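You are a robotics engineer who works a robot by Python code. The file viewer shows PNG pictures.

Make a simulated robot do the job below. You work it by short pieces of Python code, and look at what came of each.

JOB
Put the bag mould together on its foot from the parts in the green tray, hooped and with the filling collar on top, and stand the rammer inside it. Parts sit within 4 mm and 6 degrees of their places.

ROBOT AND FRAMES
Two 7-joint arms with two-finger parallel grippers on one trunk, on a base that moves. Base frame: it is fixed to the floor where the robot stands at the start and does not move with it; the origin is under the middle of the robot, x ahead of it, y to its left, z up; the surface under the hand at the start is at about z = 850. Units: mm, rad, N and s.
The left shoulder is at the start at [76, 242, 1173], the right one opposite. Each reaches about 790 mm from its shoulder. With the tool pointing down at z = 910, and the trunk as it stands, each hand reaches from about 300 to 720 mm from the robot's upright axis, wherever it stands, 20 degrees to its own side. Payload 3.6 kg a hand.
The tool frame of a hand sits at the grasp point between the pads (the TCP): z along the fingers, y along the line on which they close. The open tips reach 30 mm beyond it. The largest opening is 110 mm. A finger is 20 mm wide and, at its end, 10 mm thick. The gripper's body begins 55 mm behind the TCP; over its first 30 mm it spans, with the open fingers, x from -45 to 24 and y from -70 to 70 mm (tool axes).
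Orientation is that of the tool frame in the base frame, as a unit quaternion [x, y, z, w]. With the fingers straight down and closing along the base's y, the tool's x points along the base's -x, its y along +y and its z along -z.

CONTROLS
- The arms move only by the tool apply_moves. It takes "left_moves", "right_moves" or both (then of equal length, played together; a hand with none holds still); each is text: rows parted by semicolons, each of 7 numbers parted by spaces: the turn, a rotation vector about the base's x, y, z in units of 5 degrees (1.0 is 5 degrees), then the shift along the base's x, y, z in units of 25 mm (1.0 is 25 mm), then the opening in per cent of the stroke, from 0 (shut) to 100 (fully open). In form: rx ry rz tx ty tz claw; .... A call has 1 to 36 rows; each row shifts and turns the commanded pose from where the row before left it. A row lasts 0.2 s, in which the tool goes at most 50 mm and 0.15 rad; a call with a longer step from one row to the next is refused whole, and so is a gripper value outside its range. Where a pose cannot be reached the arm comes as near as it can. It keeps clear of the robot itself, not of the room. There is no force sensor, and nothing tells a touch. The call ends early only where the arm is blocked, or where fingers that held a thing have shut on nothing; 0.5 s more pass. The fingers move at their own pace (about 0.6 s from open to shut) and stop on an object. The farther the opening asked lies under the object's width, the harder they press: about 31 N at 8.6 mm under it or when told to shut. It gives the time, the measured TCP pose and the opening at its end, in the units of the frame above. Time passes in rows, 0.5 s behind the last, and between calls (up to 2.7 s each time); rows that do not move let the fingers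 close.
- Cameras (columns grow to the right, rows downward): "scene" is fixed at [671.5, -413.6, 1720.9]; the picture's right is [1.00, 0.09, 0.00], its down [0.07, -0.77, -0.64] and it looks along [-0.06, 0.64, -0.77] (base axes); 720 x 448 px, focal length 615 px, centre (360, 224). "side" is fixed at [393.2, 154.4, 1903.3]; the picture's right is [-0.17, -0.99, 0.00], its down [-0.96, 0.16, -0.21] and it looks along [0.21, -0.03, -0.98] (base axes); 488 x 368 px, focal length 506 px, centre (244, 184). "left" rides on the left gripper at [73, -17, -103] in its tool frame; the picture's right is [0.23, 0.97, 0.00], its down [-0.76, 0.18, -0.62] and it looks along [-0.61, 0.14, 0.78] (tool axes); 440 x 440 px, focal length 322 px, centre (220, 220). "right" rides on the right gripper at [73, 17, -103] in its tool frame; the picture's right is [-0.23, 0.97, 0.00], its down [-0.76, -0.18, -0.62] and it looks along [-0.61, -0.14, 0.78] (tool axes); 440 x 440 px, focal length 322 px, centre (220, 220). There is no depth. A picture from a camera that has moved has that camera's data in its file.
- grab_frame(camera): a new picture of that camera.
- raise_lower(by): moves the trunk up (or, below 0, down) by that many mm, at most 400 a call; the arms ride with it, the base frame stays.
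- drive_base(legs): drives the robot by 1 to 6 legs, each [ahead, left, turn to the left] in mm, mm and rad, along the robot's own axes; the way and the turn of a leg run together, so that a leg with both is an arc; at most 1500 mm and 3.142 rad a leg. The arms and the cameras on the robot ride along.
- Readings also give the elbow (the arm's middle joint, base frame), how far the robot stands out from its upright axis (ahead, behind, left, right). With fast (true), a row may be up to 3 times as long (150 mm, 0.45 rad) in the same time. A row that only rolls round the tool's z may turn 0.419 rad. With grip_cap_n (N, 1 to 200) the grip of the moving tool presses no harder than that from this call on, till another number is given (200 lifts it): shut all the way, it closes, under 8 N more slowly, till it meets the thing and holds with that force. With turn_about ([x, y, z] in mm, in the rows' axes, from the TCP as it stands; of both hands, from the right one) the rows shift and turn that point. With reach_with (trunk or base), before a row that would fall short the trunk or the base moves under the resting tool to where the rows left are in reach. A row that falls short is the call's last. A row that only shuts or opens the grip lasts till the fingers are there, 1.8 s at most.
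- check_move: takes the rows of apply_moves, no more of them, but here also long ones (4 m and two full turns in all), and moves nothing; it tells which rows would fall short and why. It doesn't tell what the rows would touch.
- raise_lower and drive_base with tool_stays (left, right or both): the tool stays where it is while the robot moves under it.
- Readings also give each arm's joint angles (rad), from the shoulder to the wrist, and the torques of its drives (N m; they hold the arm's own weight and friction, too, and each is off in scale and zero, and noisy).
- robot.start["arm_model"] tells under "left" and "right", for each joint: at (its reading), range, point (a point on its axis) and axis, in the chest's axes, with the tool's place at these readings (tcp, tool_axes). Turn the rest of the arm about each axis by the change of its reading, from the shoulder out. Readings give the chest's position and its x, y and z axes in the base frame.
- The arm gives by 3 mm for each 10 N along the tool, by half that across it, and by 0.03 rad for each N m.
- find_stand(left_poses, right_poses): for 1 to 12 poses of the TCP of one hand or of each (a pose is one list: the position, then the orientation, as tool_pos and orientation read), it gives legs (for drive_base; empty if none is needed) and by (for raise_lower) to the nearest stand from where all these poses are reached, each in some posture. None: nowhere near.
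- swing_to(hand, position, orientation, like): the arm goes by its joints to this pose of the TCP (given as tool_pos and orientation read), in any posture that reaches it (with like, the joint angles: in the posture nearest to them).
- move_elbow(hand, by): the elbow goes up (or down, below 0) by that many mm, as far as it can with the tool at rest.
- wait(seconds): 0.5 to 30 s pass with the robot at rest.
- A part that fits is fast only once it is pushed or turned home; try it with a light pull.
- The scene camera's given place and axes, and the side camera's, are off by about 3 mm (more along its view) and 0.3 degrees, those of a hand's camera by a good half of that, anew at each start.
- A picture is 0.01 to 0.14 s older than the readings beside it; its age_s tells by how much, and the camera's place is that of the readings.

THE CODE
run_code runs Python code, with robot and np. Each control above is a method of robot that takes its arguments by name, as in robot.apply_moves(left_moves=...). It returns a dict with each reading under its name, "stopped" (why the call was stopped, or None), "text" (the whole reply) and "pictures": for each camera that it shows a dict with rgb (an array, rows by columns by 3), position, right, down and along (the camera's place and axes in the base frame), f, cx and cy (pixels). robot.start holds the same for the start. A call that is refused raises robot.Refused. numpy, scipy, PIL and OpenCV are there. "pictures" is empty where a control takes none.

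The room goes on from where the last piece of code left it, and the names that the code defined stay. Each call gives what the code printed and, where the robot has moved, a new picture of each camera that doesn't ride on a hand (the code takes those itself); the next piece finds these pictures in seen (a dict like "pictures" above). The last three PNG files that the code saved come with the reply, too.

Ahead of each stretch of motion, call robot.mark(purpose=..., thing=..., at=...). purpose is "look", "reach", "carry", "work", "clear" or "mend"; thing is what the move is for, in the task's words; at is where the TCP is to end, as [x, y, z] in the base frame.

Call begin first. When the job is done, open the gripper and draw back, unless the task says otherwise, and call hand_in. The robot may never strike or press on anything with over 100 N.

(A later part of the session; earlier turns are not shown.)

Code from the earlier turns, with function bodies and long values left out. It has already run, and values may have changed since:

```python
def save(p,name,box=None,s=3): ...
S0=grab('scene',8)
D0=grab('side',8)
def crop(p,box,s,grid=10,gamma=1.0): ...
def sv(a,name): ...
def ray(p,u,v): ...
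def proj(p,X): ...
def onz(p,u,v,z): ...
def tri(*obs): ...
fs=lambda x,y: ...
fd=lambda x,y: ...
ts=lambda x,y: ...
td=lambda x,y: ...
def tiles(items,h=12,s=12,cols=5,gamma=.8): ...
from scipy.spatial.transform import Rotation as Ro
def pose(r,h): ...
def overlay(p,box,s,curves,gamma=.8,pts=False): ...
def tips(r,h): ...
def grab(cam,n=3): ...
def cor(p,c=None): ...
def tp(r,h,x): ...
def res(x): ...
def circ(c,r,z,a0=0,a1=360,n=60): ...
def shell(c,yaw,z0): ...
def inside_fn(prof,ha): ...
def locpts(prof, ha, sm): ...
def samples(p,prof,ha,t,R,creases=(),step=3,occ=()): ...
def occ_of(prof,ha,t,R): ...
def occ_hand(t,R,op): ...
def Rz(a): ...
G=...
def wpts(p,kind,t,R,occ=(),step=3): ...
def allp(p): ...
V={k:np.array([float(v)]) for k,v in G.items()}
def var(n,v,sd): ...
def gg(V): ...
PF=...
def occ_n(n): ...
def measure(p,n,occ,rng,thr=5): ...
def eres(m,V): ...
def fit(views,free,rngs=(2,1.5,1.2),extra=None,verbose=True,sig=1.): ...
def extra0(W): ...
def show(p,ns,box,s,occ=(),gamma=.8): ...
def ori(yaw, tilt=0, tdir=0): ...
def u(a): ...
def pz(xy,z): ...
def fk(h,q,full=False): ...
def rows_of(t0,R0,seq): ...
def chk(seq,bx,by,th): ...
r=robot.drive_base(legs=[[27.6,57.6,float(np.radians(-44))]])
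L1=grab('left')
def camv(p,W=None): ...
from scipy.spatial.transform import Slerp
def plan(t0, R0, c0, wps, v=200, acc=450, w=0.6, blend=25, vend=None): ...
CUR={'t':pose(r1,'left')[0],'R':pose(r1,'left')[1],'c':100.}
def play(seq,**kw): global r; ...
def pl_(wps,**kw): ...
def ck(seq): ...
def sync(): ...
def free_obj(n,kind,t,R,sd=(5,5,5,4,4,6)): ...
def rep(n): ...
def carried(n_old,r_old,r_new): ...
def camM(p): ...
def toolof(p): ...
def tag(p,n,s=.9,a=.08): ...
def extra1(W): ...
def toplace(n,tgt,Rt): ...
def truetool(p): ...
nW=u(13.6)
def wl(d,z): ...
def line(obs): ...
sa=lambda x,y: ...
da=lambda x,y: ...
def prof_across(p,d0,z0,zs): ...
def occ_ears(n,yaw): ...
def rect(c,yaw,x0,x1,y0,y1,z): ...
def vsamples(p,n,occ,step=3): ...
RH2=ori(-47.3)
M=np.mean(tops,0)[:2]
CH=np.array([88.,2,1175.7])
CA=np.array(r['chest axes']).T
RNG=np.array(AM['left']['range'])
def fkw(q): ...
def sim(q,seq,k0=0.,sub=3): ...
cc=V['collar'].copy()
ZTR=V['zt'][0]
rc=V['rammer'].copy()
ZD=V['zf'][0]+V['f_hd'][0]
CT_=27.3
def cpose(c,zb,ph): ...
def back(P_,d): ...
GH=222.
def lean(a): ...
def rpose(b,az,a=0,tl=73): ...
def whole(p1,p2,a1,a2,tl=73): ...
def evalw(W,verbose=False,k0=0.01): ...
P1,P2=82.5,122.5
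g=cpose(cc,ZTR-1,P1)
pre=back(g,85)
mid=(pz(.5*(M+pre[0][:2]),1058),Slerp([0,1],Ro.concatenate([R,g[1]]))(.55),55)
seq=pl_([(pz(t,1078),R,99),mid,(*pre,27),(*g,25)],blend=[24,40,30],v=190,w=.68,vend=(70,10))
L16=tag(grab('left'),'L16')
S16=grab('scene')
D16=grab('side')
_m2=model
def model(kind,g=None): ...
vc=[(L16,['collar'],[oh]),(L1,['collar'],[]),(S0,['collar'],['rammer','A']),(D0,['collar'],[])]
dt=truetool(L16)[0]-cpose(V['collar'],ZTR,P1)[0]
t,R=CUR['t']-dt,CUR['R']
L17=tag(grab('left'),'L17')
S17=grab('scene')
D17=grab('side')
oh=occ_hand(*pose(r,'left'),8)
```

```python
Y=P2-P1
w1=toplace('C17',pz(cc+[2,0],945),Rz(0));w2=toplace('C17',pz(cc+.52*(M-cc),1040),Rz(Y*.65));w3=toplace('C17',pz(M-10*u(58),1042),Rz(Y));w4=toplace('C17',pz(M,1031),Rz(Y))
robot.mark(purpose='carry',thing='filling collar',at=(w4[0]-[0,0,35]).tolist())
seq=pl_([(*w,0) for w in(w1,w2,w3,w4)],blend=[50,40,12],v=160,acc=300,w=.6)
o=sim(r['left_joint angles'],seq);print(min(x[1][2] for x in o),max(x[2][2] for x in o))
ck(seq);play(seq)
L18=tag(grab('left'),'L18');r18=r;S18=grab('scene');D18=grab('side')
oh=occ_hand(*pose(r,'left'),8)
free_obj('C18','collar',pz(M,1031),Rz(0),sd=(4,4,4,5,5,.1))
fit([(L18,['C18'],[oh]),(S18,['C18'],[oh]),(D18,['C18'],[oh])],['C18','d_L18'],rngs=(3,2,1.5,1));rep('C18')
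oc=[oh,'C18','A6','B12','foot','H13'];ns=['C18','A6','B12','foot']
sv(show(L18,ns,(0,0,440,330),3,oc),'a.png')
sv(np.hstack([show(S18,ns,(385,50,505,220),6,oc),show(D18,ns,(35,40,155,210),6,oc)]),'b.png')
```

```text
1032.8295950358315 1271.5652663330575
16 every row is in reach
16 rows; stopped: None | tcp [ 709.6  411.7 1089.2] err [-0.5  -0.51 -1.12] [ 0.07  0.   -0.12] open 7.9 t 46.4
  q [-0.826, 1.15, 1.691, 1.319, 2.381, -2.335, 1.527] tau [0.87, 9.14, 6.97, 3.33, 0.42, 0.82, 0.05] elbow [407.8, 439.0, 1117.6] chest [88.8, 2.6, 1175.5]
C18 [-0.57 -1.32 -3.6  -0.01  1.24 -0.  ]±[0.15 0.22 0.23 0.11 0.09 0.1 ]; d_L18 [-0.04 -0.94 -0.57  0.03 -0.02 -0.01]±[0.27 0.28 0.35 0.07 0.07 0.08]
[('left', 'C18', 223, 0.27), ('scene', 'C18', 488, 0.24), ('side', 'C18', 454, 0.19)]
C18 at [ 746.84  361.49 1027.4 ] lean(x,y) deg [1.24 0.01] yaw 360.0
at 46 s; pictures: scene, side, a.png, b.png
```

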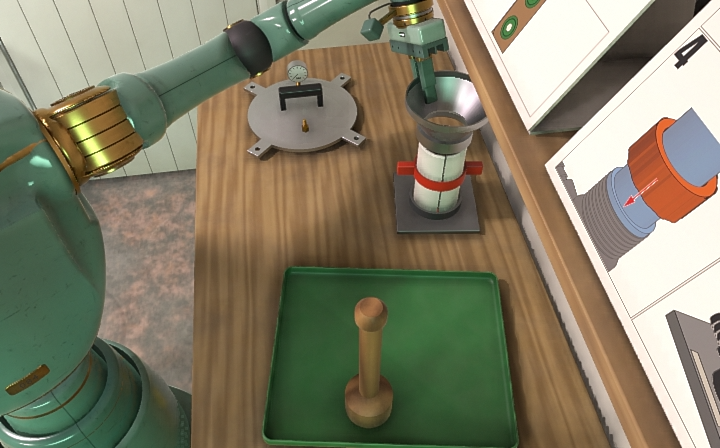

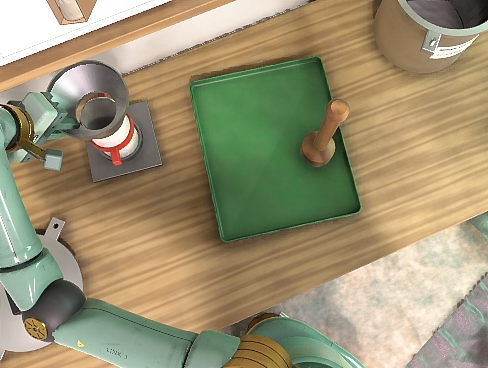

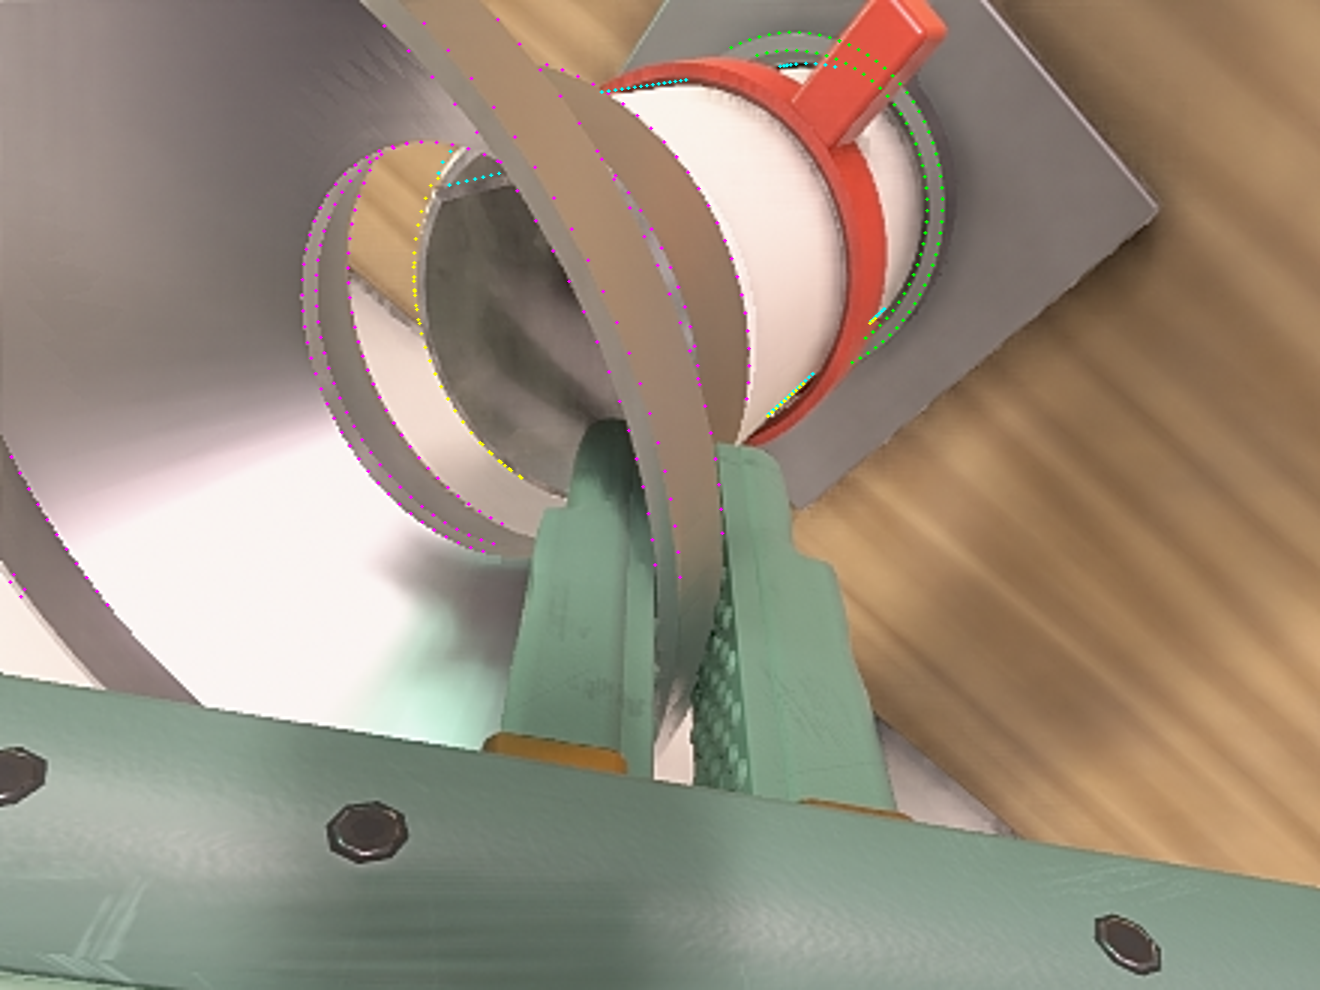

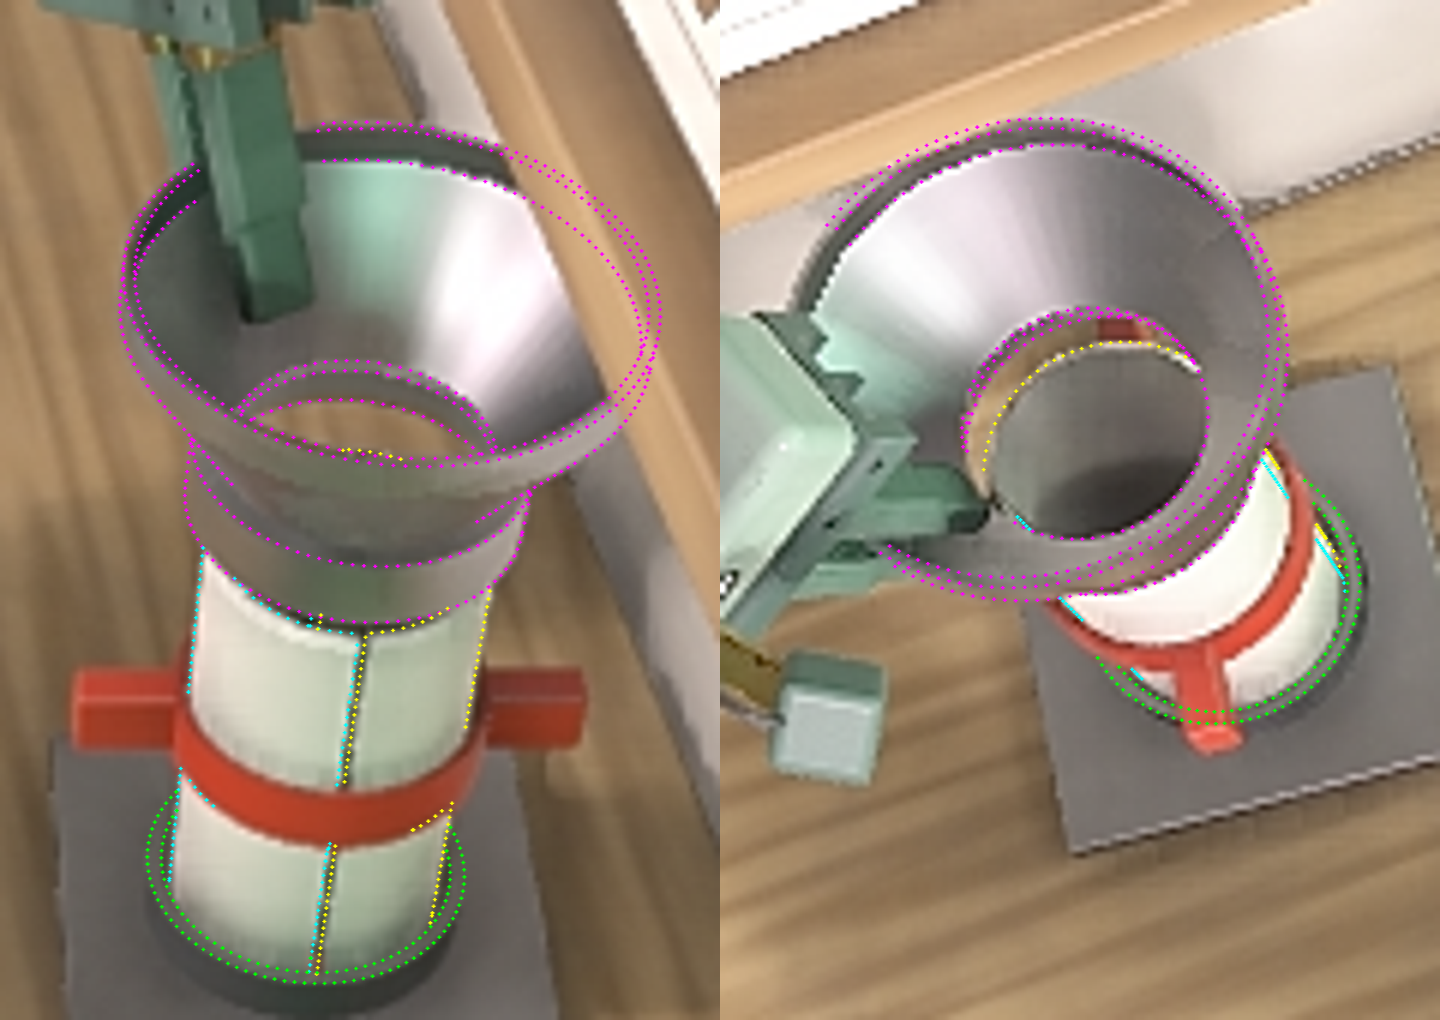

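```python
def occ_shelf(W): return (W[...,:2]@nW>730)&(W[...,2]>1348)&(W[...,2]<1700)
free_obj('A16','shell',*PF['A6'][1](V),sd=(.5,.5,1,.5,.5,1));free_obj('B16','shell',*PF['B12'][1](V),sd=(.5,.5,1,.5,.5,1));free_obj('H16','hoop',pz(M,936),Rz(0),sd=(1,1,3,2,2,.1))
oe=occ_ears('H16',5.2);ns=['A16','B16','H16'];oc=ns+['foot',oe]
v16=[(p,ns,oc) for p in(S16,D16,S17,D17)]
oc2=oc+['C18',oh,occ_shelf]
v18=[(L18,ns+['C18','foot'],oc2),(S18,['C18'],oc2),(D18,['C18'],oc2)]
fit(v16+v18,ns+['C18','d_L18'],rngs=(1.5,1),verbose=False)
for n in ns+['C18']: rep(n)
tops=[PF[n][1](V)[0]+PF[n][1](V)[1].apply([0,0,V['H'][0]]) for n in('A16','B16')];print(tops)
M=np.mean(tops,0)[:2];ZT=np.mean(tops,0)[2]
t,R=toplace('C18',pz(M,ZT-V['c_zs'][0]-3),Rz(0));print(t,CUR['t'])
robot.mark(purpose='carry',thing='filling collar',at=t.tolist())
play(pl_([(t+[0,0,27],R,0),(t,R,0)],v=24,blend=3))
L19=tag(grab('left'),'L19');r19=r;S19=grab('scene');D19=grab('side')
oh=occ_hand(*pose(r,'left'),8)
free_obj('C19','collar',pz(M,ZT-V['c_zs'][0]),Rz(0),sd=(4,4,4,5,5,.1));oc2=oc+['C19',oh,occ_shelf]
fit([(L19,ns+['C19','foot'],oc2),(S19,['C19'],oc2),(D19,['C19'],oc2)],['C19','d_L19'],rngs=(3,2,1.5,1));rep('C19');print(ZT-V['c_zs'][0])
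sv(show(L19,ns+['C19','foot'],(0,0,440,330),3,oc2),'a.png')
sv(np.hstack([show(S19,ns+['C19'],(385,50,505,220),6,oc2),show(D19,ns+['C19'],(35,40,155,210),6,oc2)]),'b.png')
```

```text
A16 at [748.02 362.83 863.99] lean(x,y) deg [0.05 0.11] yaw 185.25
B16 at [747.61 362.8  864.11] lean(x,y) deg [-0.19  0.08] yaw 3.03
H16 at [748.53 363.55 934.37] lean(x,y) deg [-0.34 -0.19] yaw 360.0
C18 at [ 746.8   361.18 1027.68] lean(x,y) deg [1.23 0.09] yaw 360.0
[array([ 748.14,  363.11, 1012.13]), array([ 747.11,  363.  , 1012.24])]
[ 709.59  414.   1054.2 ] [ 710.1   412.21 1090.32]
8 rows; stopped: None | tcp [ 708.5  413.1 1056.6] err [-1.09 -0.9   2.4 ] [-0.09 -0.27 -0.13] open 7.9 t 48.3
  q [-0.735, 1.079, 1.581, 1.365, 2.276, -2.227, 1.424] tau [-0.25, 9.25, 5.5, 3.22, 0.23, 0.5, 0.0] elbow [396.0, 438.9, 1098.0] chest [87.5, 1.5, 1175.4]
C19 [-0.45  0.57  0.28 -0.07 -0.29 -0.  ]±[0.12 0.14 0.19 0.11 0.08 0.1 ]; d_L19 [ 0.37 -0.29 -0.17  0.06 -0.01 -0.06]±[0.24 0.25 0.28 0.06 0.06 0.07]
[('left', 'A16', 33, 0.4), ('left', 'B16', 7, 0.22), ('left', 'H16', 71, 0.21), ('left', 'C19', 190, 0.2), ('left', 'foot', 70, 0.12), ('scene', 'C19', 495, 0.23), ('side', 'C19', 410, 0.18)]
C19 at [747.18 363.62 995.56] lean(x,y) deg [-0.29  0.07] yaw 0.0
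995.284158964201
at 48 s; pictures: scene, side, a.png, b.png
```

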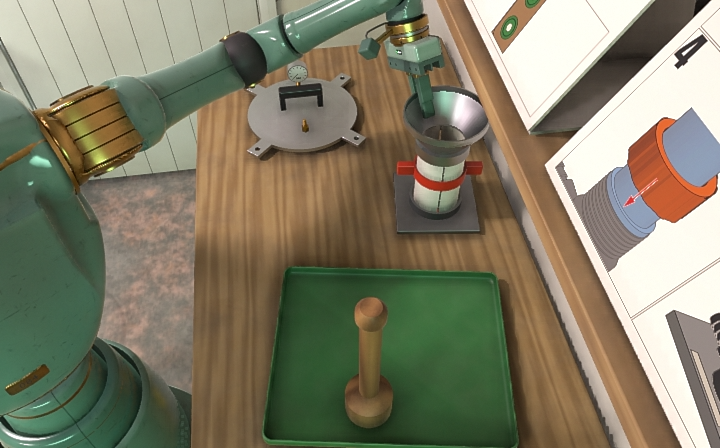

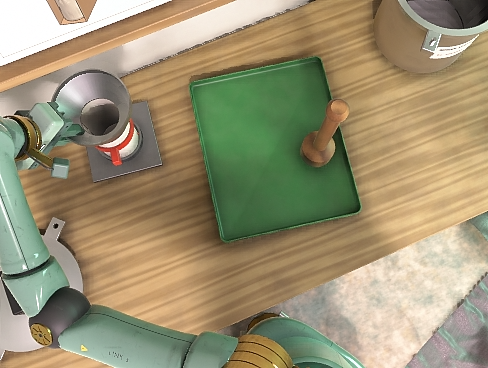

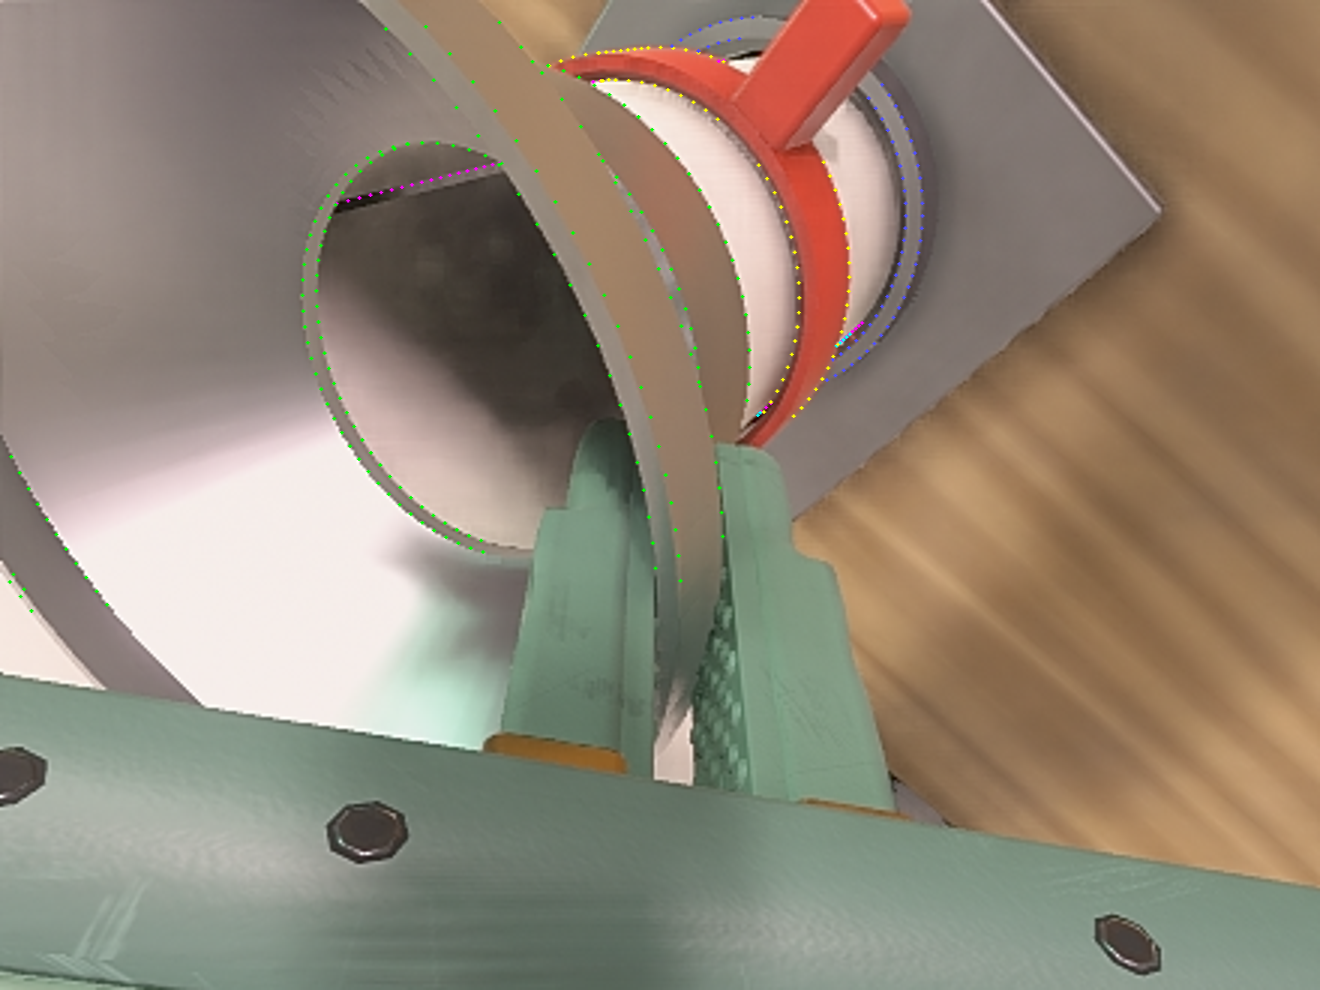

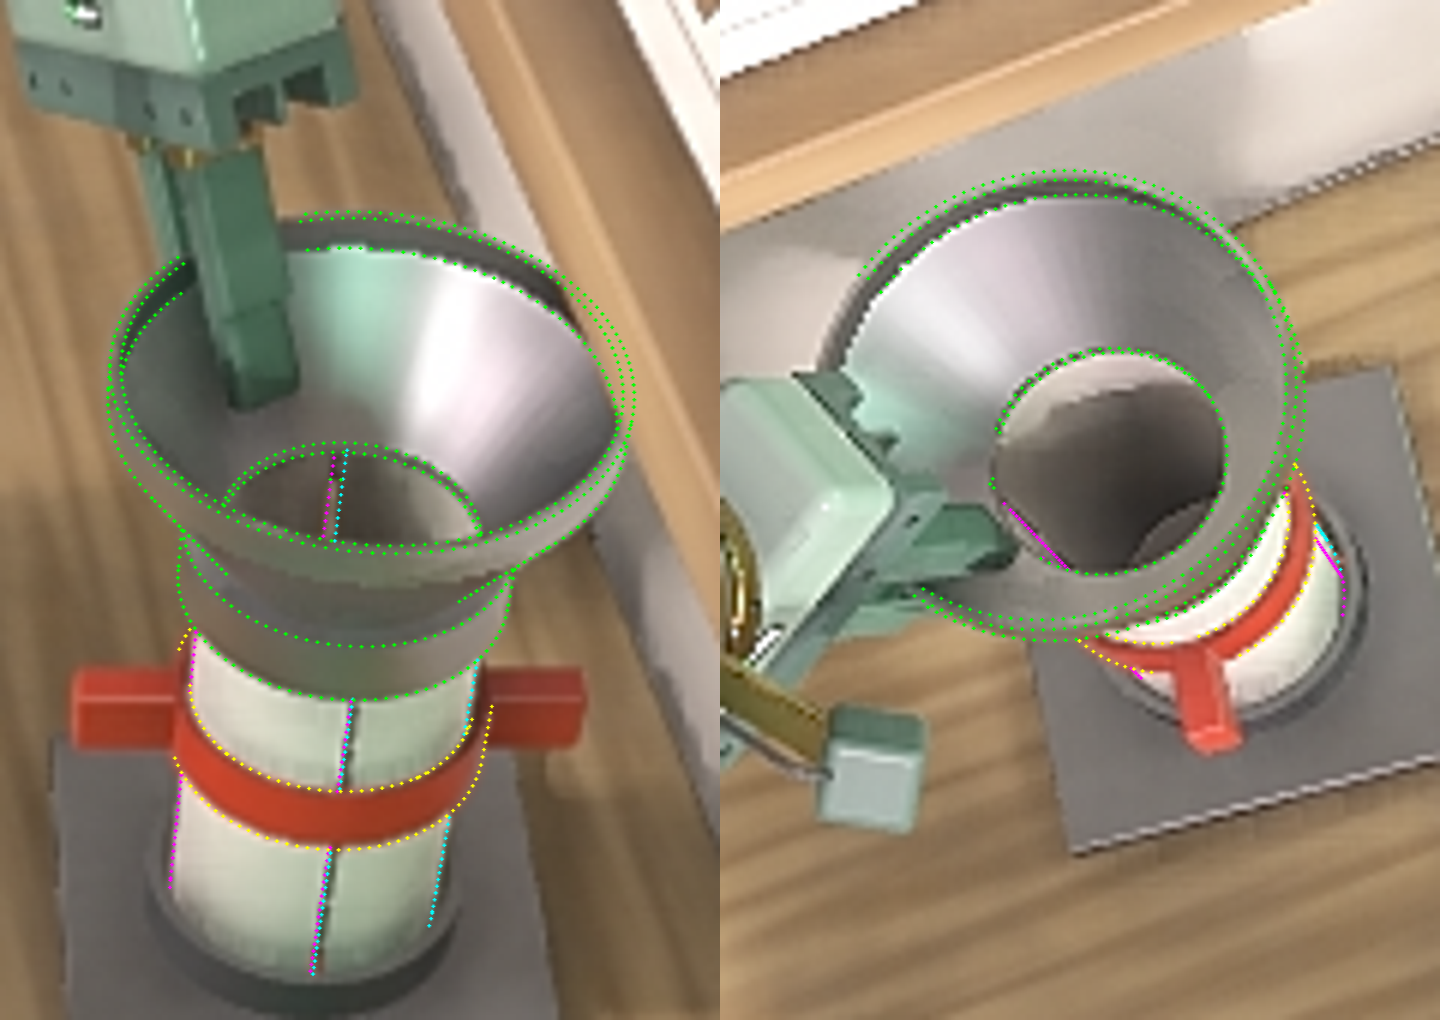

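```python
C0=PF['C19'][1](V)[0].copy();BASE=np.array(r['robot x, y, heading']);CH0=np.array([88.,2,1175.7]);CA0=np.array(r['chest axes']).T
def box_pts(x,y,z): return np.array([[a,b,c] for a in np.linspace(*x,3) for b in np.linspace(*y,5) for c in np.linspace(*z,3)])
def hand_sph(t,R,op):
    P_=[box_pts((-24,24),(-60,60),(-108,-55)),box_pts((-46,-24),(-16,16),(-102,-62))]
    for s_ in(1,-1): P_+=[box_pts((-10,10),(s_*op/2,s_*(op/2+10)),(10,30)),box_pts((-11,11),(s_*op/2,s_*(op/2+17)),(-55,10))]
    P_=np.vstack(P_);S_=np.c_[P_,np.zeros(len(P_))]
    S_=np.vstack([S_,[[0,0,-125,38],[0,0,-150,40],[82,-19,-115,24],[55,-12,-122,8]]])
    return np.c_[t+R.apply(S_[:,:3]),S_[:,3]]
def arm_sph(q):
    x,Rm,p,a=fkw(q);a6=a[5]*np.sign(a[5]@(p[3]-p[5]));w=p[5]+45*a6
    return np.array([[*(p[1]+(p[3]-p[1])*k),50] for k in(.4,.6,.8)]+[[*p[3],58],[*p[4],48]]+[[*(p[4]+(w-p[4])*k),38] for k in(.25,.5,.75,1)]+[[*(p[5]+22*a6),50],[*(p[5]-10*a6),46]])
def ram_pts(t,R):
    pr=[(34,0),(34,44),(14,120),(14,200),(20,255),(14,273)];return np.c_[t+R.apply(np.vstack([circ([0,0],a,b,0,345,24) for a,b in pr]+[circ([0,0],17,0,0,330,12),[[0,0,0]]])),np.zeros(24*6+13)]
def segd(P_,poly):
    d=np.full(len(P_),1e9)
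    for a,b in zip(poly,poly[1:]):
        a,b=np.array(a,float),np.array(b,float);k=np.clip((P_-a)@(b-a)/((b-a)@(b-a)),0,1);d=np.minimum(d,np.linalg.norm(P_-a-k[:,None]*(b-a),axis=1))
    return d
def quad(a,b): return np.where((a<0)&(b<0),np.maximum(a,b),np.hypot(np.clip(a,0,None),np.clip(b,0,None)))
def clear(S_):
    X,rad=S_[:,:3],S_[:,3];d=X[:,:2]@nW;z=X[:,2];rr=lambda c:np.linalg.norm(X[:,:2]-c,axis=1)
    return np.array([(v-rad).min() for v in(np.minimum(quad(358-d,z-875),quad(rr([464,587])-110,z-940)),quad(735-d,1350-z),
      segd(np.c_[rr(C0[:2]),z-C0[2]],[(37,-120),(36.5,20.5),(67.1,66),(67.1,76.3),(70.1,76.3),(70.1,65),(47,20),(47,0),(41,-38),(74,-38),(74,-62)]),
      segd(np.c_[rr(rc),z-ZTR],[(34,0),(34,44),(14,57),(14,238),(20,255),(14,273),(0,273)]))])
def setbase(b):
    global CH,CA
    Q=Rz(b[2]-np.degrees(BASE[2]));mv=lambda X:Q.apply(X-pz(BASE,0))+pz(np.array(b),0)
    CH=mv(CH0);CA=Q.as_matrix()@CA0;return mv,Q
def rsegs(a1,a2,tl,LA=16):
    rg=rpose(pz(rc,ZTR),a1,0,tl);M_=C0[:2]
    return [[back(rg,85),rg],[rpose(pz(rc,960),a1,0,tl),rpose(pz(M_+125*u(235),1100),a2,LA,tl),rpose(pz(M_+30*u(205),1098),a2,LA,tl),rpose(pz(M_+5*u(194),1050),a2,LA*.7,tl),rpose(pz(M_,1026),a2,0,tl),rpose(pz(M_,ZD),a2,0,tl)],[back(rpose(pz(M_,ZD),a2,0,tl),110)]]
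def evalr(b,a1,a2,tl,verbose=False,start=None):
    setbase([*BASE[:2],np.degrees(BASE[2])])
    if start is None:
        w=back((CUR['t'],CUR['R']),65);q=sim(r['left_joint angles'],pl_([(*w,0)]))[-1][0]
    else: w,q=start
    mv,Q=setbase(b);t,R=mv(w[0]),Q*w[1];s=''
    W=rsegs(a1,a2,tl);rg=W[0][-1]
    for i,seg in enumerate(W):
        sq=plan(t,R,0,[(a,b_,0) for a,b_ in seg],w=.7,blend=20);o=sim(q,sq,.01);q=o[-1][0];t,R=seg[-1]
        Qs=np.array([x[0] for x in o]);mg=np.minimum(Qs-RNG[:,0],RNG[:,1]-Qs).min(0)
        cl=np.min([clear(np.vstack([arm_sph(x[0]),hand_sph(y[0],y[1],28 if i==1 else 55)])) for x,y in zip(o,sq)],0)
        s+=f"| {np.round(cl[:4 if i==0 else 3]).astype(int)} mg {mg.min():.2f}(j{mg.argmin()+1}) q6 {np.abs(Qs[:,5]).min():.1f} e{max(x[3] for x in o):.0f} dq {np.abs(np.diff(Qs,axis=0)).max():.2f} "
        if i==1:
            cr=np.min([clear(ram_pts(y[0]-(y[1]*rg[1].inv()).apply([0,0,GH]),y[1]*rg[1].inv())) for y in sq],0);s+=f"ram {np.round(cr[1:3])}"
        if verbose: print(q,o[-1][1],o[-1][2])
    return s
for b in([-75,10,-44],[-30,20,-25],[0,30,-15],[-100,0,-35],[45,40,-15]):
    for a1,a2 in((-35,-15),(-50,-20),(-45,-5),(-25,0)):
        print(b,a1,a2,evalr(b,a1,a2,75))
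```

```text
[-75, 10, -44] -35 -15 | [62 91 77 14] mg 0.16(j4) q6 1.1 e0 dq 0.18 | [63 24 15] mg 0.35(j4) q6 1.1 e0 dq 0.21 ram [1. 3.]| [ 37 173  17] mg 0.82(j4) q6 1.4 e0 dq 0.10 
[-75, 10, -44] -50 -20 | [20 90 77 14] mg 0.27(j1) q6 1.1 e0 dq 0.17 | [31 23 15] mg 0.42(j4) q6 1.1 e0 dq 0.21 ram [1. 3.]| [ 48 168  17] mg 0.93(j4) q6 1.5 e0 dq 0.10 
[-75, 10, -44] -45 -5 | [27 90 77 14] mg 0.26(j1) q6 1.1 e0 dq 0.16 | [39 25 15] mg 0.33(j4) q6 1.1 e0 dq 0.19 ram [1. 3.]| [ 18 176  17] mg 0.64(j4) q6 1.3 e0 dq 0.12 
[-75, 10, -44] -25 0 | [103  91  77  14] mg 0.10(j4) q6 1.2 e0 dq 0.42 | [140  26  15] mg 0.22(j2) q6 0.1 e0 dq 0.38 ram [1. 3.]| [150 175  17] mg 0.23(j2) q6 0.3 e0 dq 0.13 
[-30, 20, -25] -35 -15 | [116 172 130  14] mg 0.06(j4) q6 0.9 e0 dq 0.37 | [140  24  15] mg 0.15(j2) q6 0.0 e0 dq 0.38 ram [1. 3.]| [131 167  17] mg 0.58(j2) q6 0.1 e0 dq 0.34 
[-30, 20, -25] -50 -20 | [ 62 172 118  14] mg 0.19(j4) q6 0.9 e0 dq 0.26 | [67 23 15] mg 0.38(j4) q6 0.9 e0 dq 0.31 ram [1. 3.]| [ 76 170  17] mg 0.71(j4) q6 0.9 e0 dq 0.17 
[-30, 20, -25] -45 -5 | [ 71 172 122  14] mg 0.14(j4) q6 1.0 e0 dq 0.29 | [75 25 15] mg 0.30(j4) q6 0.8 e0 dq 0.34 ram [1. 3.]| [ 80 175  17] mg 0.47(j4) q6 0.8 e0 dq 0.17 
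[-30, 20, -25] -25 0 | [124 172 138  14] mg 0.01(j4) q6 1.1 e0 dq 0.23 | [140  26  15] mg 0.10(j2) q6 0.6 e0 dq 0.24 ram [1. 3.]| [116 175  17] mg 0.42(j4) q6 0.7 e0 dq 0.23 
[0, 30, -15] -35 -15 | [  1 225 151  14] mg 0.01(j4) q6 1.2 e10 dq 0.43 | [31 24 15] mg 0.34(j4) q6 1.1 e0 dq 0.18 ram [1. 3.]| [ 45 173  17] mg 0.55(j4) q6 1.1 e0 dq 0.12 
[0, 30, -15] -50 -20 | [ 63 224 137  14] mg 0.08(j4) q6 0.9 e0 dq 0.35 | [75 23 15] mg 0.37(j4) q6 0.7 e0 dq 0.19 ram [1. 3.]| [ 94 170  17] mg 0.64(j4) q6 0.5 e0 dq 0.38 
[0, 30, -15] -45 -5 | [ 66 225 142  14] mg 0.03(j4) q6 1.0 e0 dq 0.44 | [81 25 15] mg 0.31(j4) q6 0.8 e0 dq 0.18 ram [1. 3.]| [ 87 174  17] mg 0.42(j4) q6 0.8 e0 dq 0.25 
[0, 30, -15] -25 0 | [  1 225 159  14] mg 0.00(j4) q6 1.3 e23 dq 0.53 | [65 26 15] mg 0.30(j4) q6 1.0 e0 dq 0.18 ram [1. 3.]| [ 66 176  17] mg 0.38(j4) q6 1.0 e0 dq 0.14 
[-100, 0, -35] -35 -15 | [103 164 134  14] mg 0.26(j1) q6 0.9 e0 dq 0.35 | [107  24  15] mg 0.38(j2) q6 0.0 e0 dq 0.43 ram [1. 3.]| [131 168  17] mg 0.48(j2) q6 0.2 e0 dq 0.24 
[-100, 0, -35] -50 -20 | [ 69 164 124  14] mg 0.26(j1) q6 0.9 e0 dq 0.18 | [74 23 15] mg 0.58(j4) q6 0.9 e0 dq 0.36 ram [1. 3.]| [ 83 167  17] mg 1.03(j4) q6 1.0 e0 dq 0.16 
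[-100, 0, -35] -45 -5 | [ 78 164 128  14] mg 0.26(j1) q6 0.9 e0 dq 0.21 | [83 25 15] mg 0.48(j4) q6 0.9 e0 dq 0.24 ram [1. 3.]| [ 64 176  17] mg 0.74(j4) q6 0.9 e0 dq 0.14 
[-100, 0, -35] -25 0 | [127 164 141  14] mg 0.20(j4) q6 0.9 e0 dq 0.28 | [110  26  15] mg 0.37(j2) q6 0.8 e0 dq 0.31 ram [1. 3.]| [ 68 178  17] mg 0.68(j4) q6 0.8 e0 dq 0.15 
[45, 40, -15] -35 -15 | [-18 187 133  14] mg 0.01(j4) q6 1.3 e36 dq 0.67 | [34 24 15] mg 0.18(j4) q6 1.0 e0 dq 0.16 ram [1. 3.]| [ 36 171  17] mg 0.37(j4) q6 1.0 e0 dq 0.15 
[45, 40, -15] -50 -20 | [-12 187 119  14] mg 0.00(j4) q6 1.3 e7 dq 0.25 | [ 8 23 15] mg 0.21(j4) q6 1.3 e0 dq 0.17 ram [1. 3.]| [ 20 170  17] mg 0.45(j4) q6 1.3 e0 dq 0.09 
[45, 40, -15] -45 -5 | [-36 187 124  14] mg 0.00(j4) q6 1.4 e19 dq 0.34 | [-7 25 15] mg 0.15(j4) q6 1.4 e0 dq 0.16 ram [1. 3.]| [-15 176  17] mg 0.25(j4) q6 1.4 e0 dq 0.12 
[45, 40, -15] -25 0 | [ -2 187 142  14] mg 0.02(j6) q6 1.5 e51 dq 1.11 | [140  26  15] mg 0.15(j4) q6 0.9 e0 dq 0.22 ram [1. 3.]| [150 175  17] mg 0.20(j4) q6 0.9 e0 dq 0.13
at 48 s; pictures: none, as the robot has not moved
```

```python
def rsegs(a1,a2,tl,LA=24):
    rg=rpose(pz(rc,ZTR),a1,0,tl);M_=C0[:2]
    return [[back(rg,85),rg],[rpose(pz(rc,950),a1,0,tl),rpose(pz(M_+135*u(250),1104),a2,LA,tl),rpose(pz(M_+16*u(215),1104),a2,LA,tl),rpose(pz(M_,1054),a2,LA*.8,tl),rpose(pz(M_,1026),a2,0,tl),rpose(pz(M_,ZD),a2,0,tl)],[back(rpose(pz(M_,ZD),a2,0,tl),110)]]
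for b in([-60,10,-32],[-70,10,-35],[-70,30,-30],[-50,-10,-28]):
    for a1,a2 in((-50,-20),(-50,-10),(-57,-15),(-44,-10)):
        print(b,a1,a2,evalr(b,a1,a2,75))
```

```text
[-60, 10, -32] -50 -20 | [ 58 146 111  14] mg 0.26(j1) q6 0.9 e0 dq 0.19 | [64 26 15] mg 0.37(j4) q6 1.0 e0 dq 0.23 ram [23.  3.]| [ 64 170  17] mg 0.84(j4) q6 1.0 e0 dq 0.14 
[-60, 10, -32] -50 -10 | [ 58 146 111  14] mg 0.26(j1) q6 0.9 e0 dq 0.19 | [64 26 15] mg 0.30(j4) q6 1.0 e0 dq 0.19 ram [23.  3.]| [ 53 175  17] mg 0.65(j4) q6 1.0 e0 dq 0.12 
[-60, 10, -32] -57 -15 | [ 48 146 106  14] mg 0.27(j1) q6 1.0 e0 dq 0.17 | [54 26 15] mg 0.33(j4) q6 1.0 e0 dq 0.21 ram [23.  3.]| [ 52 173  17] mg 0.74(j4) q6 1.1 e0 dq 0.12 
[-60, 10, -32] -44 -10 | [ 70 147 116  14] mg 0.23(j4) q6 0.9 e0 dq 0.24 | [75 26 15] mg 0.30(j4) q6 0.9 e0 dq 0.19 ram [23.  3.]| [ 60 175  17] mg 0.65(j4) q6 0.9 e0 dq 0.13 
[-70, 10, -35] -50 -20 | [ 55 135 107  14] mg 0.26(j1) q6 1.0 e0 dq 0.17 | [61 26 15] mg 0.38(j4) q6 1.0 e0 dq 0.20 ram [23.  3.]| [ 59 170  17] mg 0.88(j4) q6 1.1 e0 dq 0.13 
[-70, 10, -35] -50 -10 | [ 55 135 107  14] mg 0.26(j1) q6 1.0 e0 dq 0.17 | [61 26 15] mg 0.32(j4) q6 1.0 e0 dq 0.19 ram [23.  3.]| [ 45 175  17] mg 0.68(j4) q6 1.0 e0 dq 0.12 
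[-70, 10, -35] -57 -15 | [ 46 135 102  14] mg 0.27(j1) q6 1.0 e0 dq 0.17 | [52 26 15] mg 0.35(j4) q6 1.1 e0 dq 0.19 ram [23.  3.]| [ 47 173  17] mg 0.77(j4) q6 1.1 e0 dq 0.11 
[-70, 10, -35] -44 -10 | [ 68 135 111  14] mg 0.26(j4) q6 0.9 e0 dq 0.20 | [73 26 15] mg 0.32(j4) q6 1.0 e0 dq 0.19 ram [23.  3.]| [ 51 175  17] mg 0.68(j4) q6 1.0 e0 dq 0.12 
[-70, 30, -30] -50 -20 | [ 75 165 118  14] mg 0.26(j1) q6 0.9 e0 dq 0.25 | [80 26 15] mg 0.40(j4) q6 0.5 e0 dq 0.48 ram [23.  3.]| [105 170  17] mg 0.82(j4) q6 0.6 e0 dq 0.22 
[-70, 30, -30] -50 -10 | [ 75 165 118  14] mg 0.26(j1) q6 0.9 e0 dq 0.25 | [80 26 15] mg 0.34(j4) q6 0.5 e0 dq 0.44 ram [23.  3.]| [108 173  17] mg 0.64(j4) q6 0.5 e0 dq 0.19 
[-70, 30, -30] -57 -15 | [ 65 165 113  14] mg 0.26(j1) q6 0.9 e0 dq 0.20 | [70 26 15] mg 0.37(j4) q6 0.8 e0 dq 0.39 ram [23.  3.]| [ 80 173  17] mg 0.73(j4) q6 0.8 e0 dq 0.17 
[-70, 30, -30] -44 -10 | [ 86 166 123  14] mg 0.24(j4) q6 0.9 e0 dq 0.37 | [91 26 15] mg 0.34(j4) q6 0.6 e0 dq 0.25 ram [23.  3.]| [ 93 174  17] mg 0.64(j4) q6 0.7 e0 dq 0.18 
[-50, -10, -28] -50 -20 | [ 55 172 122  14] mg 0.26(j1) q6 1.0 e0 dq 0.19 | [60 26 15] mg 0.38(j4) q6 0.9 e0 dq 0.37 ram [23.  3.]| [ 80 170  17] mg 0.87(j4) q6 0.9 e0 dq 0.16 
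[-50, -10, -28] -50 -10 | [ 55 172 122  14] mg 0.26(j1) q6 1.0 e0 dq 0.19 | [60 26 15] mg 0.32(j4) q6 0.9 e0 dq 0.29 ram [23.  3.]| [ 69 175  17] mg 0.68(j4) q6 0.9 e0 dq 0.15 
[-50, -10, -28] -57 -15 | [ 47 172 116  14] mg 0.26(j1) q6 1.0 e0 dq 0.17 | [53 26 15] mg 0.35(j4) q6 0.9 e0 dq 0.30 ram [23.  3.]| [ 66 173  17] mg 0.77(j4) q6 1.0 e0 dq 0.15 
[-50, -10, -28] -44 -10 | [ 66 172 126  14] mg 0.21(j4) q6 0.9 e0 dq 0.24 | [71 26 15] mg 0.31(j4) q6 0.8 e0 dq 0.28 ram [23.  3.]| [ 78 175  17] mg 0.68(j4) q6 0.8 e0 dq 0.16
at 48 s; pictures: none, as the robot has not moved
```

```python
t,R=CUR['t'].copy()+[0,0,1.5],CUR['R']
w=back((t,R),58)
robot.mark(purpose='clear',thing='filling collar',at=w[0].tolist())
play([(t,R,14),(t,R,25)]+plan(t,R,25,[(*w,25)],v=130))
b0=np.array(r['robot x, y, heading']);dth=np.radians(-32)-b0[2]
v=Rz(-np.degrees(b0[2]+dth/2)).apply([-65-b0[0],10-b0[1],0])/np.sinc(dth/2/np.pi);print(v,dth)
mv,Q=setbase([-65,10,-32])
robot.mark(purpose='reach',thing='rammer',at=mv(w[0]).tolist())
r=robot.drive_base(legs=[[float(v[0]),float(v[1]),float(dth)]]);print(r['text'])
CUR.update(t=pose(r,'left')[0],R=pose(r,'left')[1])
S20=grab('scene');D20=grab('side');r20=r
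free_obj('C20','collar',C0,Rz(0),sd=(4,4,4,5,5,.1))
def occ_shelf(W): return (W[...,2]>1150)&(W[...,2]<1500)&(W[...,:2]@nW>728+(1352-W[...,2])*.49)&(W[...,1]<330)
fit([(S20,['C20'],[occ_shelf]),(D20,['C20'],[])],['C20'],rngs=(2,1.5,1));rep('C20')
oc2=oc+['C20']
sv(np.hstack([show(S20,ns+['C20'],(385,70,505,240),6,oc2+[occ_shelf]),show(D20,ns+['C20'],(45,40,165,210),6,oc2)]),'b.png')
```

```text
7 rows; stopped: None | tcp [ 693.4  435.6 1107.4] err [ 0.04  1.05 -0.05] [-0.24 -0.16 -0.06] open 27.6 t 50.3
  q [-0.906, 1.124, 1.822, 1.3, 2.442, -2.409, 1.529] tau [-1.27, 7.98, 5.89, 2.75, 0.24, 0.54, 0.04] elbow [398.6, 443.7, 1128.6] chest [87.9, 1.5, 1175.3]
[-68.47 -91.61   0.  ] 0.20549463936181456
time_s: 52.2
left_tool_pos: [489.0, 526.1, 1107.2]
left_orientation: [-0.36, 0.903, -0.205, 0.111]
left_opening: 27.6
left_joint angles: [-0.906, 1.124, 1.822, 1.3, 2.442, -2.409, 1.529]
left_joint torques: [-1.46, 7.82, 6.25, 2.69, 0.33, 0.43, 0.03]
left_elbow: [200.4, 477.1, 1124.0]
right_tool_pos: [264.6, -300.4, 1099.6]
right_orientation: [0.275, 0.961, 0.001, 0.0]
right_opening: 110.3
right_joint angles: [2.194, 0.475, -1.759, 1.815, -1.735, 1.822, -2.428]
right_joint torques: [13.99, 0.07, 6.15, -1.17, 0.11, -0.03, 0.15]
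right_elbow: [32.6, -470.6, 1298.5]
trunk travel left (down, up): [-289.0, 474.0]
robot x, y, heading: [-64.9, 10.4, -0.558]
stands out: [504.0, 296.0, 797.0, 421.0]
chest position: [-16.9, -19.8, 1174.9]
chest axes: [[0.8377, -0.5228, -0.1582], [0.5293, 0.8484, -0.0005], [0.1345, -0.0833, 0.9874]]
C20 [ 0.3   0.2  -0.31 -0.08 -0.03 -0.  ]±[0.19 0.23 0.23 0.15 0.16 0.1 ]
[('scene', 'C20', 489, 0.21), ('side', 'C20', 568, 0.17)]
C20 at [747.47 363.82 995.25] lean(x,y) deg [-0.03  0.08] yaw 0.0
at 52 s; pictures: scene, side, b.png
```

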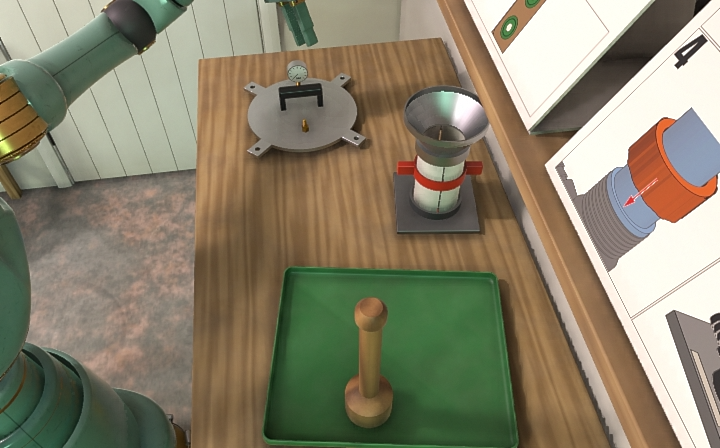

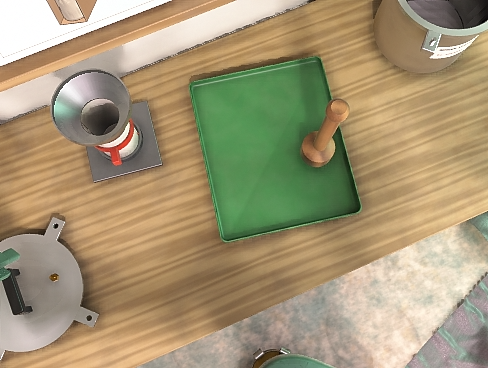

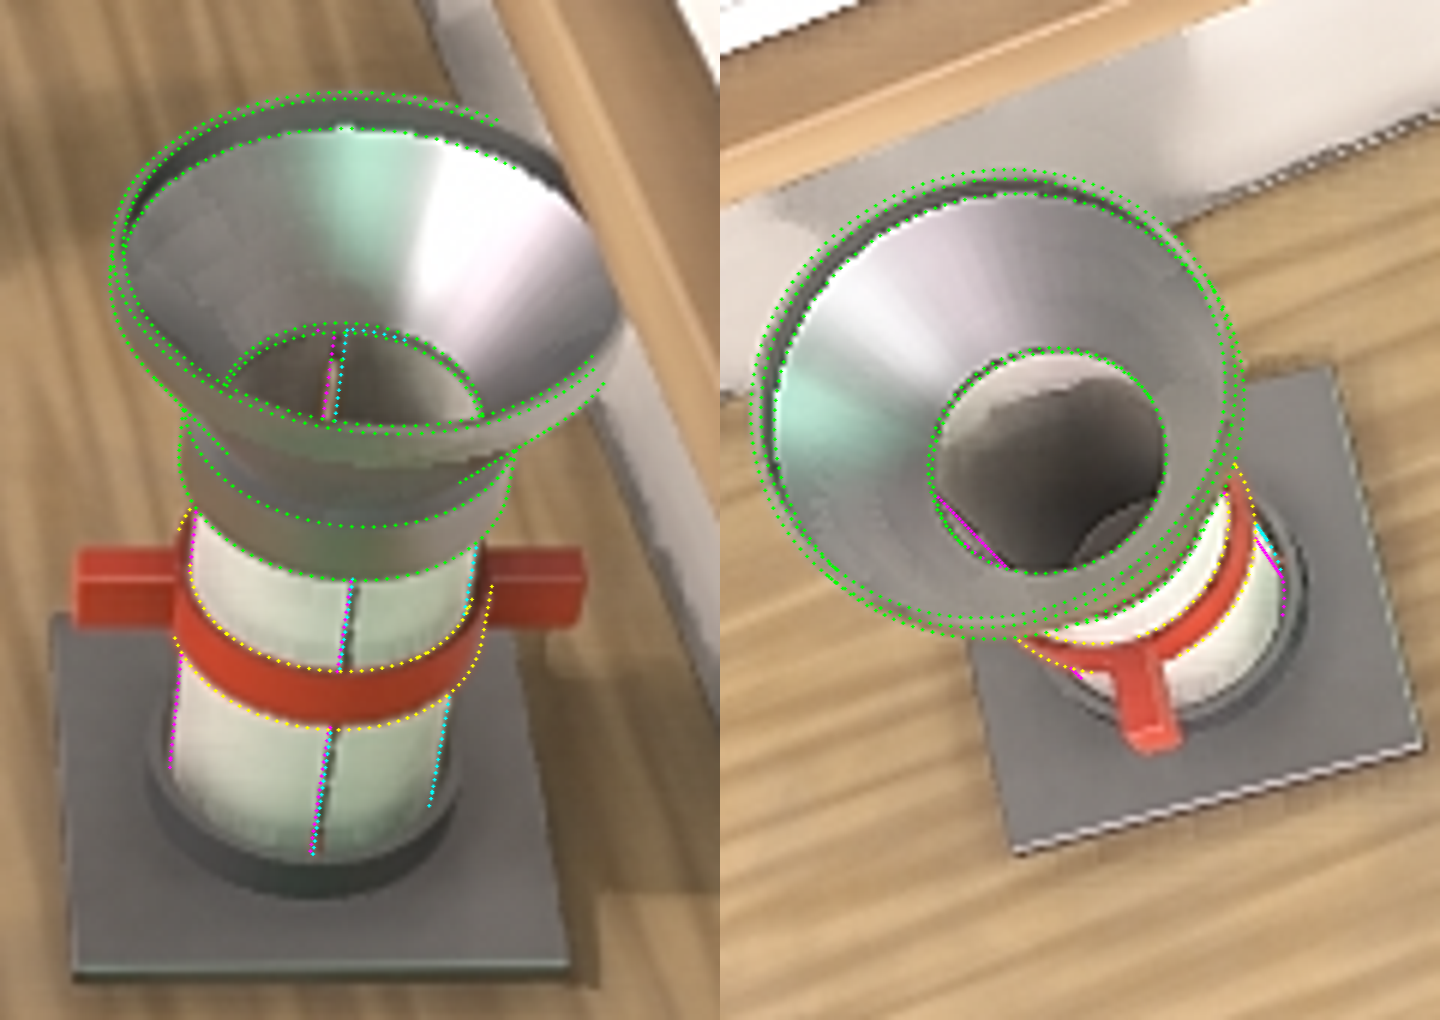

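```python
C0=PF['C20'][1](V)[0].copy();BASE=np.array(r['robot x, y, heading']);CH0=np.array(r['chest position']);CA0=np.array(r['chest axes']).T
bb=[*BASE[:2],np.degrees(BASE[2])]
for a1,a2 in((-45,-15),(-42,-15),(-48,-18)): print(evalr(bb,a1,a2,75,True,start=((CUR['t'],CUR['R']),r['left_joint angles'])))
A1,A2,TL=-45,-15,75
rg=rpose(pz(rc,ZTR),A1,0,TL);pre=back(rg,95)
seq=pl_([(*pre,50),(*back(rg,60),50)],blend=30,v=220,w=.7)
for x,y in zip(sim(r['left_joint angles'],seq,.01),seq): print(y[0],x[0],x[1])
ck(seq)
```

```text
[ 0.73  0.84 -0.31  1.84  0.95 -0.91  0.54] [ 365.7   293.41 1006.7 ] [ 524.1    82.88 1126.72]
[ 0.22  1.06  0.62  1.36  1.42 -0.88 -0.08] [ 302.64  396.04 1035.68] [ 570.19  411.37 1145.2 ]
[-0.09  0.89  1.1   1.75  1.5  -1.19  0.07] [238.68 411.07 998.6 ] [ 467.56  438.87 1173.67]
| [ 74 152 117  14] mg 0.26(j4) q6 0.9 e0 dq 0.24 | [79 26 16] mg 0.36(j4) q6 0.9 e0 dq 0.21 ram [22.  3.]| [ 69 173  18] mg 0.77(j4) q6 0.9 e0 dq 0.14 
[ 0.75  0.87 -0.37  1.86  0.84 -0.92  0.68] [ 368.55  296.84 1013.46] [ 517.49   75.91 1126.73]
[ 0.18  1.09  0.61  1.36  1.44 -0.84 -0.08] [ 299.98  401.71 1041.73] [ 570.19  411.37 1145.2 ]
[-0.12  0.9   1.11  1.75  1.5  -1.17  0.08] [ 235.53  415.1  1002.18] [ 467.56  438.87 1173.67]
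| [ 80 152 119  14] mg 0.23(j4) q6 0.9 e0 dq 0.28 | [85 26 16] mg 0.35(j4) q6 0.8 e0 dq 0.26 ram [22.  3.]| [ 73 173  18] mg 0.77(j4) q6 0.9 e0 dq 0.15 
[ 0.72  0.81 -0.26  1.82  1.05 -0.91  0.4 ] [ 363.46  288.95 1000.45] [ 531.07   89.5  1126.71]
[ 0.27  1.05  0.63  1.32  1.51 -0.94 -0.19] [ 307.49  390.74 1033.53] [ 572.92  420.58 1145.19]
[-0.05  0.9   1.11  1.69  1.59 -1.24 -0.02] [244.92 408.74 999.57] [ 471.87  453.41 1173.67]
| [ 67 152 115  14] mg 0.27(j1) q6 0.9 e0 dq 0.22 | [72 26 16] mg 0.38(j4) q6 0.9 e0 dq 0.23 ram [22.  3.]| [ 69 171  18] mg 0.83(j4) q6 1.0 e0 dq 0.14 
[ 491.02  515.83 1107.1 ] [-0.88  1.11  1.8   1.36  2.42 -2.37  1.52] [ 196.24  476.25 1120.14]
[ 496.37  488.62 1106.82] [-0.81  1.07  1.74  1.49  2.38 -2.29  1.49] [ 191.14  474.56 1105.81]
[ 504.39  447.89 1106.42] [-0.71  1.03  1.65  1.67  2.3  -2.18  1.43] [ 188.44  470.09 1086.07]
[ 512.62  406.07 1106.  ] [-0.61  1.    1.56  1.82  2.21 -2.07  1.37] [ 190.03  463.92 1068.12]
[ 520.85  364.25 1105.58] [-0.52  0.98  1.45  1.95  2.11 -1.95  1.3 ] [ 194.87  456.76 1052.63]
[ 529.08  322.43 1105.16] [-0.44  0.96  1.34  2.05  2.   -1.84  1.23] [ 202.24  449.04 1039.77]
[ 537.31  280.6  1104.74] [-0.36  0.96  1.22  2.14  1.88 -1.72  1.16] [ 211.77  441.16 1029.78]
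[ 545.54  238.78 1104.32] [-0.28  0.96  1.08  2.21  1.75 -1.6   1.08] [ 223.35  433.41 1023.  ]
[ 553.77  196.96 1103.9 ] [-0.21  0.97  0.92  2.25  1.61 -1.47  1.  ] [ 237.13  425.95 1019.82]
[ 561.99  155.13 1103.48] [-0.13  1.    0.75  2.27  1.47 -1.33  0.93] [ 253.47  418.66 1020.65]
[ 570.22  113.31 1103.06] [-0.02  1.04  0.55  2.26  1.32 -1.19  0.87] [ 272.73  410.72 1025.45]
[ 578.45   71.49 1102.64] [ 0.13  1.08  0.32  2.23  1.17 -1.06  0.81] [ 294.87  399.47 1031.57]
[ 586.41   34.82 1101.94] [ 0.3   1.07  0.1   2.19  1.07 -0.97  0.72] [ 315.09  381.65 1029.82]
[ 597.89   11.41 1098.54] [ 0.43  1.02 -0.04  2.13  1.03 -0.95  0.66] [ 329.23  362.15 1022.4 ]
[ 608.27   -1.3  1094.8 ] [ 0.51  0.98 -0.11  2.08  1.01 -0.96  0.64] [ 337.95  347.18 1016.54]
[ 612.89   -5.94 1093.05] [ 0.54  0.97 -0.13  2.05  1.   -0.95  0.63] [ 341.11  341.58 1014.78]
16 every row is in reach
at 52 s; pictures: scene, side
```

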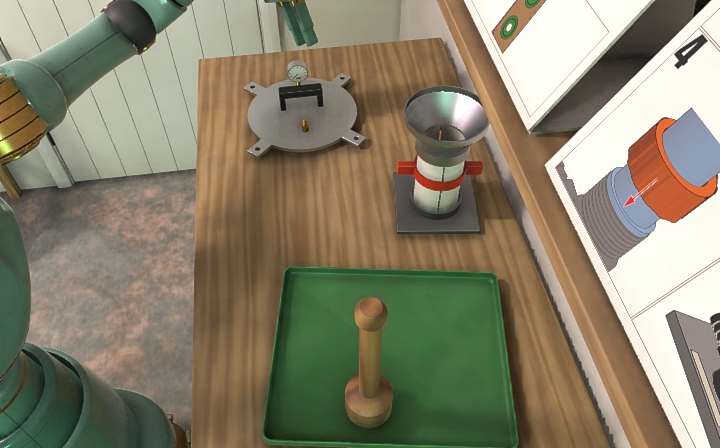

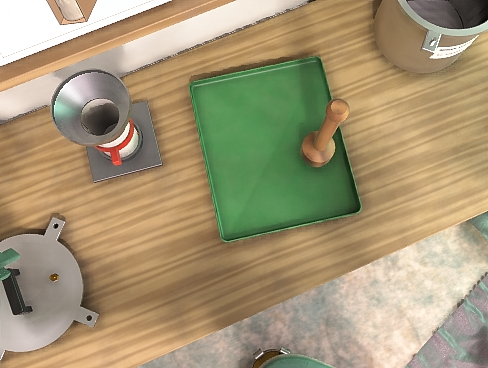

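```python
robot.mark(purpose='reach',thing='rammer',at=rg[0].tolist())
seq=pl_([(*pre,52),(*rg,50)],blend=40,v=210,w=.7,vend=(70,10))
play(seq)
L21=tag(grab('left'),'L21',1.5);r21=r;S21=grab('scene');D21=grab('side')
oh=occ_hand(*pose(r,'left'),55)
fit([(L21,['rammer'],[oh])],['d_L21'],rngs=(4,2,1));print(truetool(L21)[0]-rg[0])
sv(show(L21,['rammer'],(0,0,440,330),3,[oh]),'a.png')
sv(np.hstack([overlay(camv(S21),(290,250,410,370),7,tips(r,'left')),overlay(camv(D21),(260,75,380,195),7,tips(r,'left'))]),'b.png')
```

```text
18 rows; stopped: None | tcp [ 655.7  -46.8 1077.6] err [1.83 0.13 0.08] [ 0.14  0.09 -0.16] open 54.9 t 56.4
  q [0.705, 0.763, -0.222, 1.836, 0.977, -0.976, 0.459] tau [12.85, 5.3, 6.15, 4.25, -0.19, 0.82, 0.01] elbow [358.6, 275.6, 991.1] chest [-17.2, -20.1, 1175.2]
d_L21 [-1.31  0.64 -2.25 -0.   -0.01  0.  ]±[0.37 1.36 0.72 0.08 0.08 0.07]
[('left', 'rammer', 52, 0.16)]
[0.91 1.74 1.5 ]
at 56 s; pictures: scene, side, a.png, b.png
```

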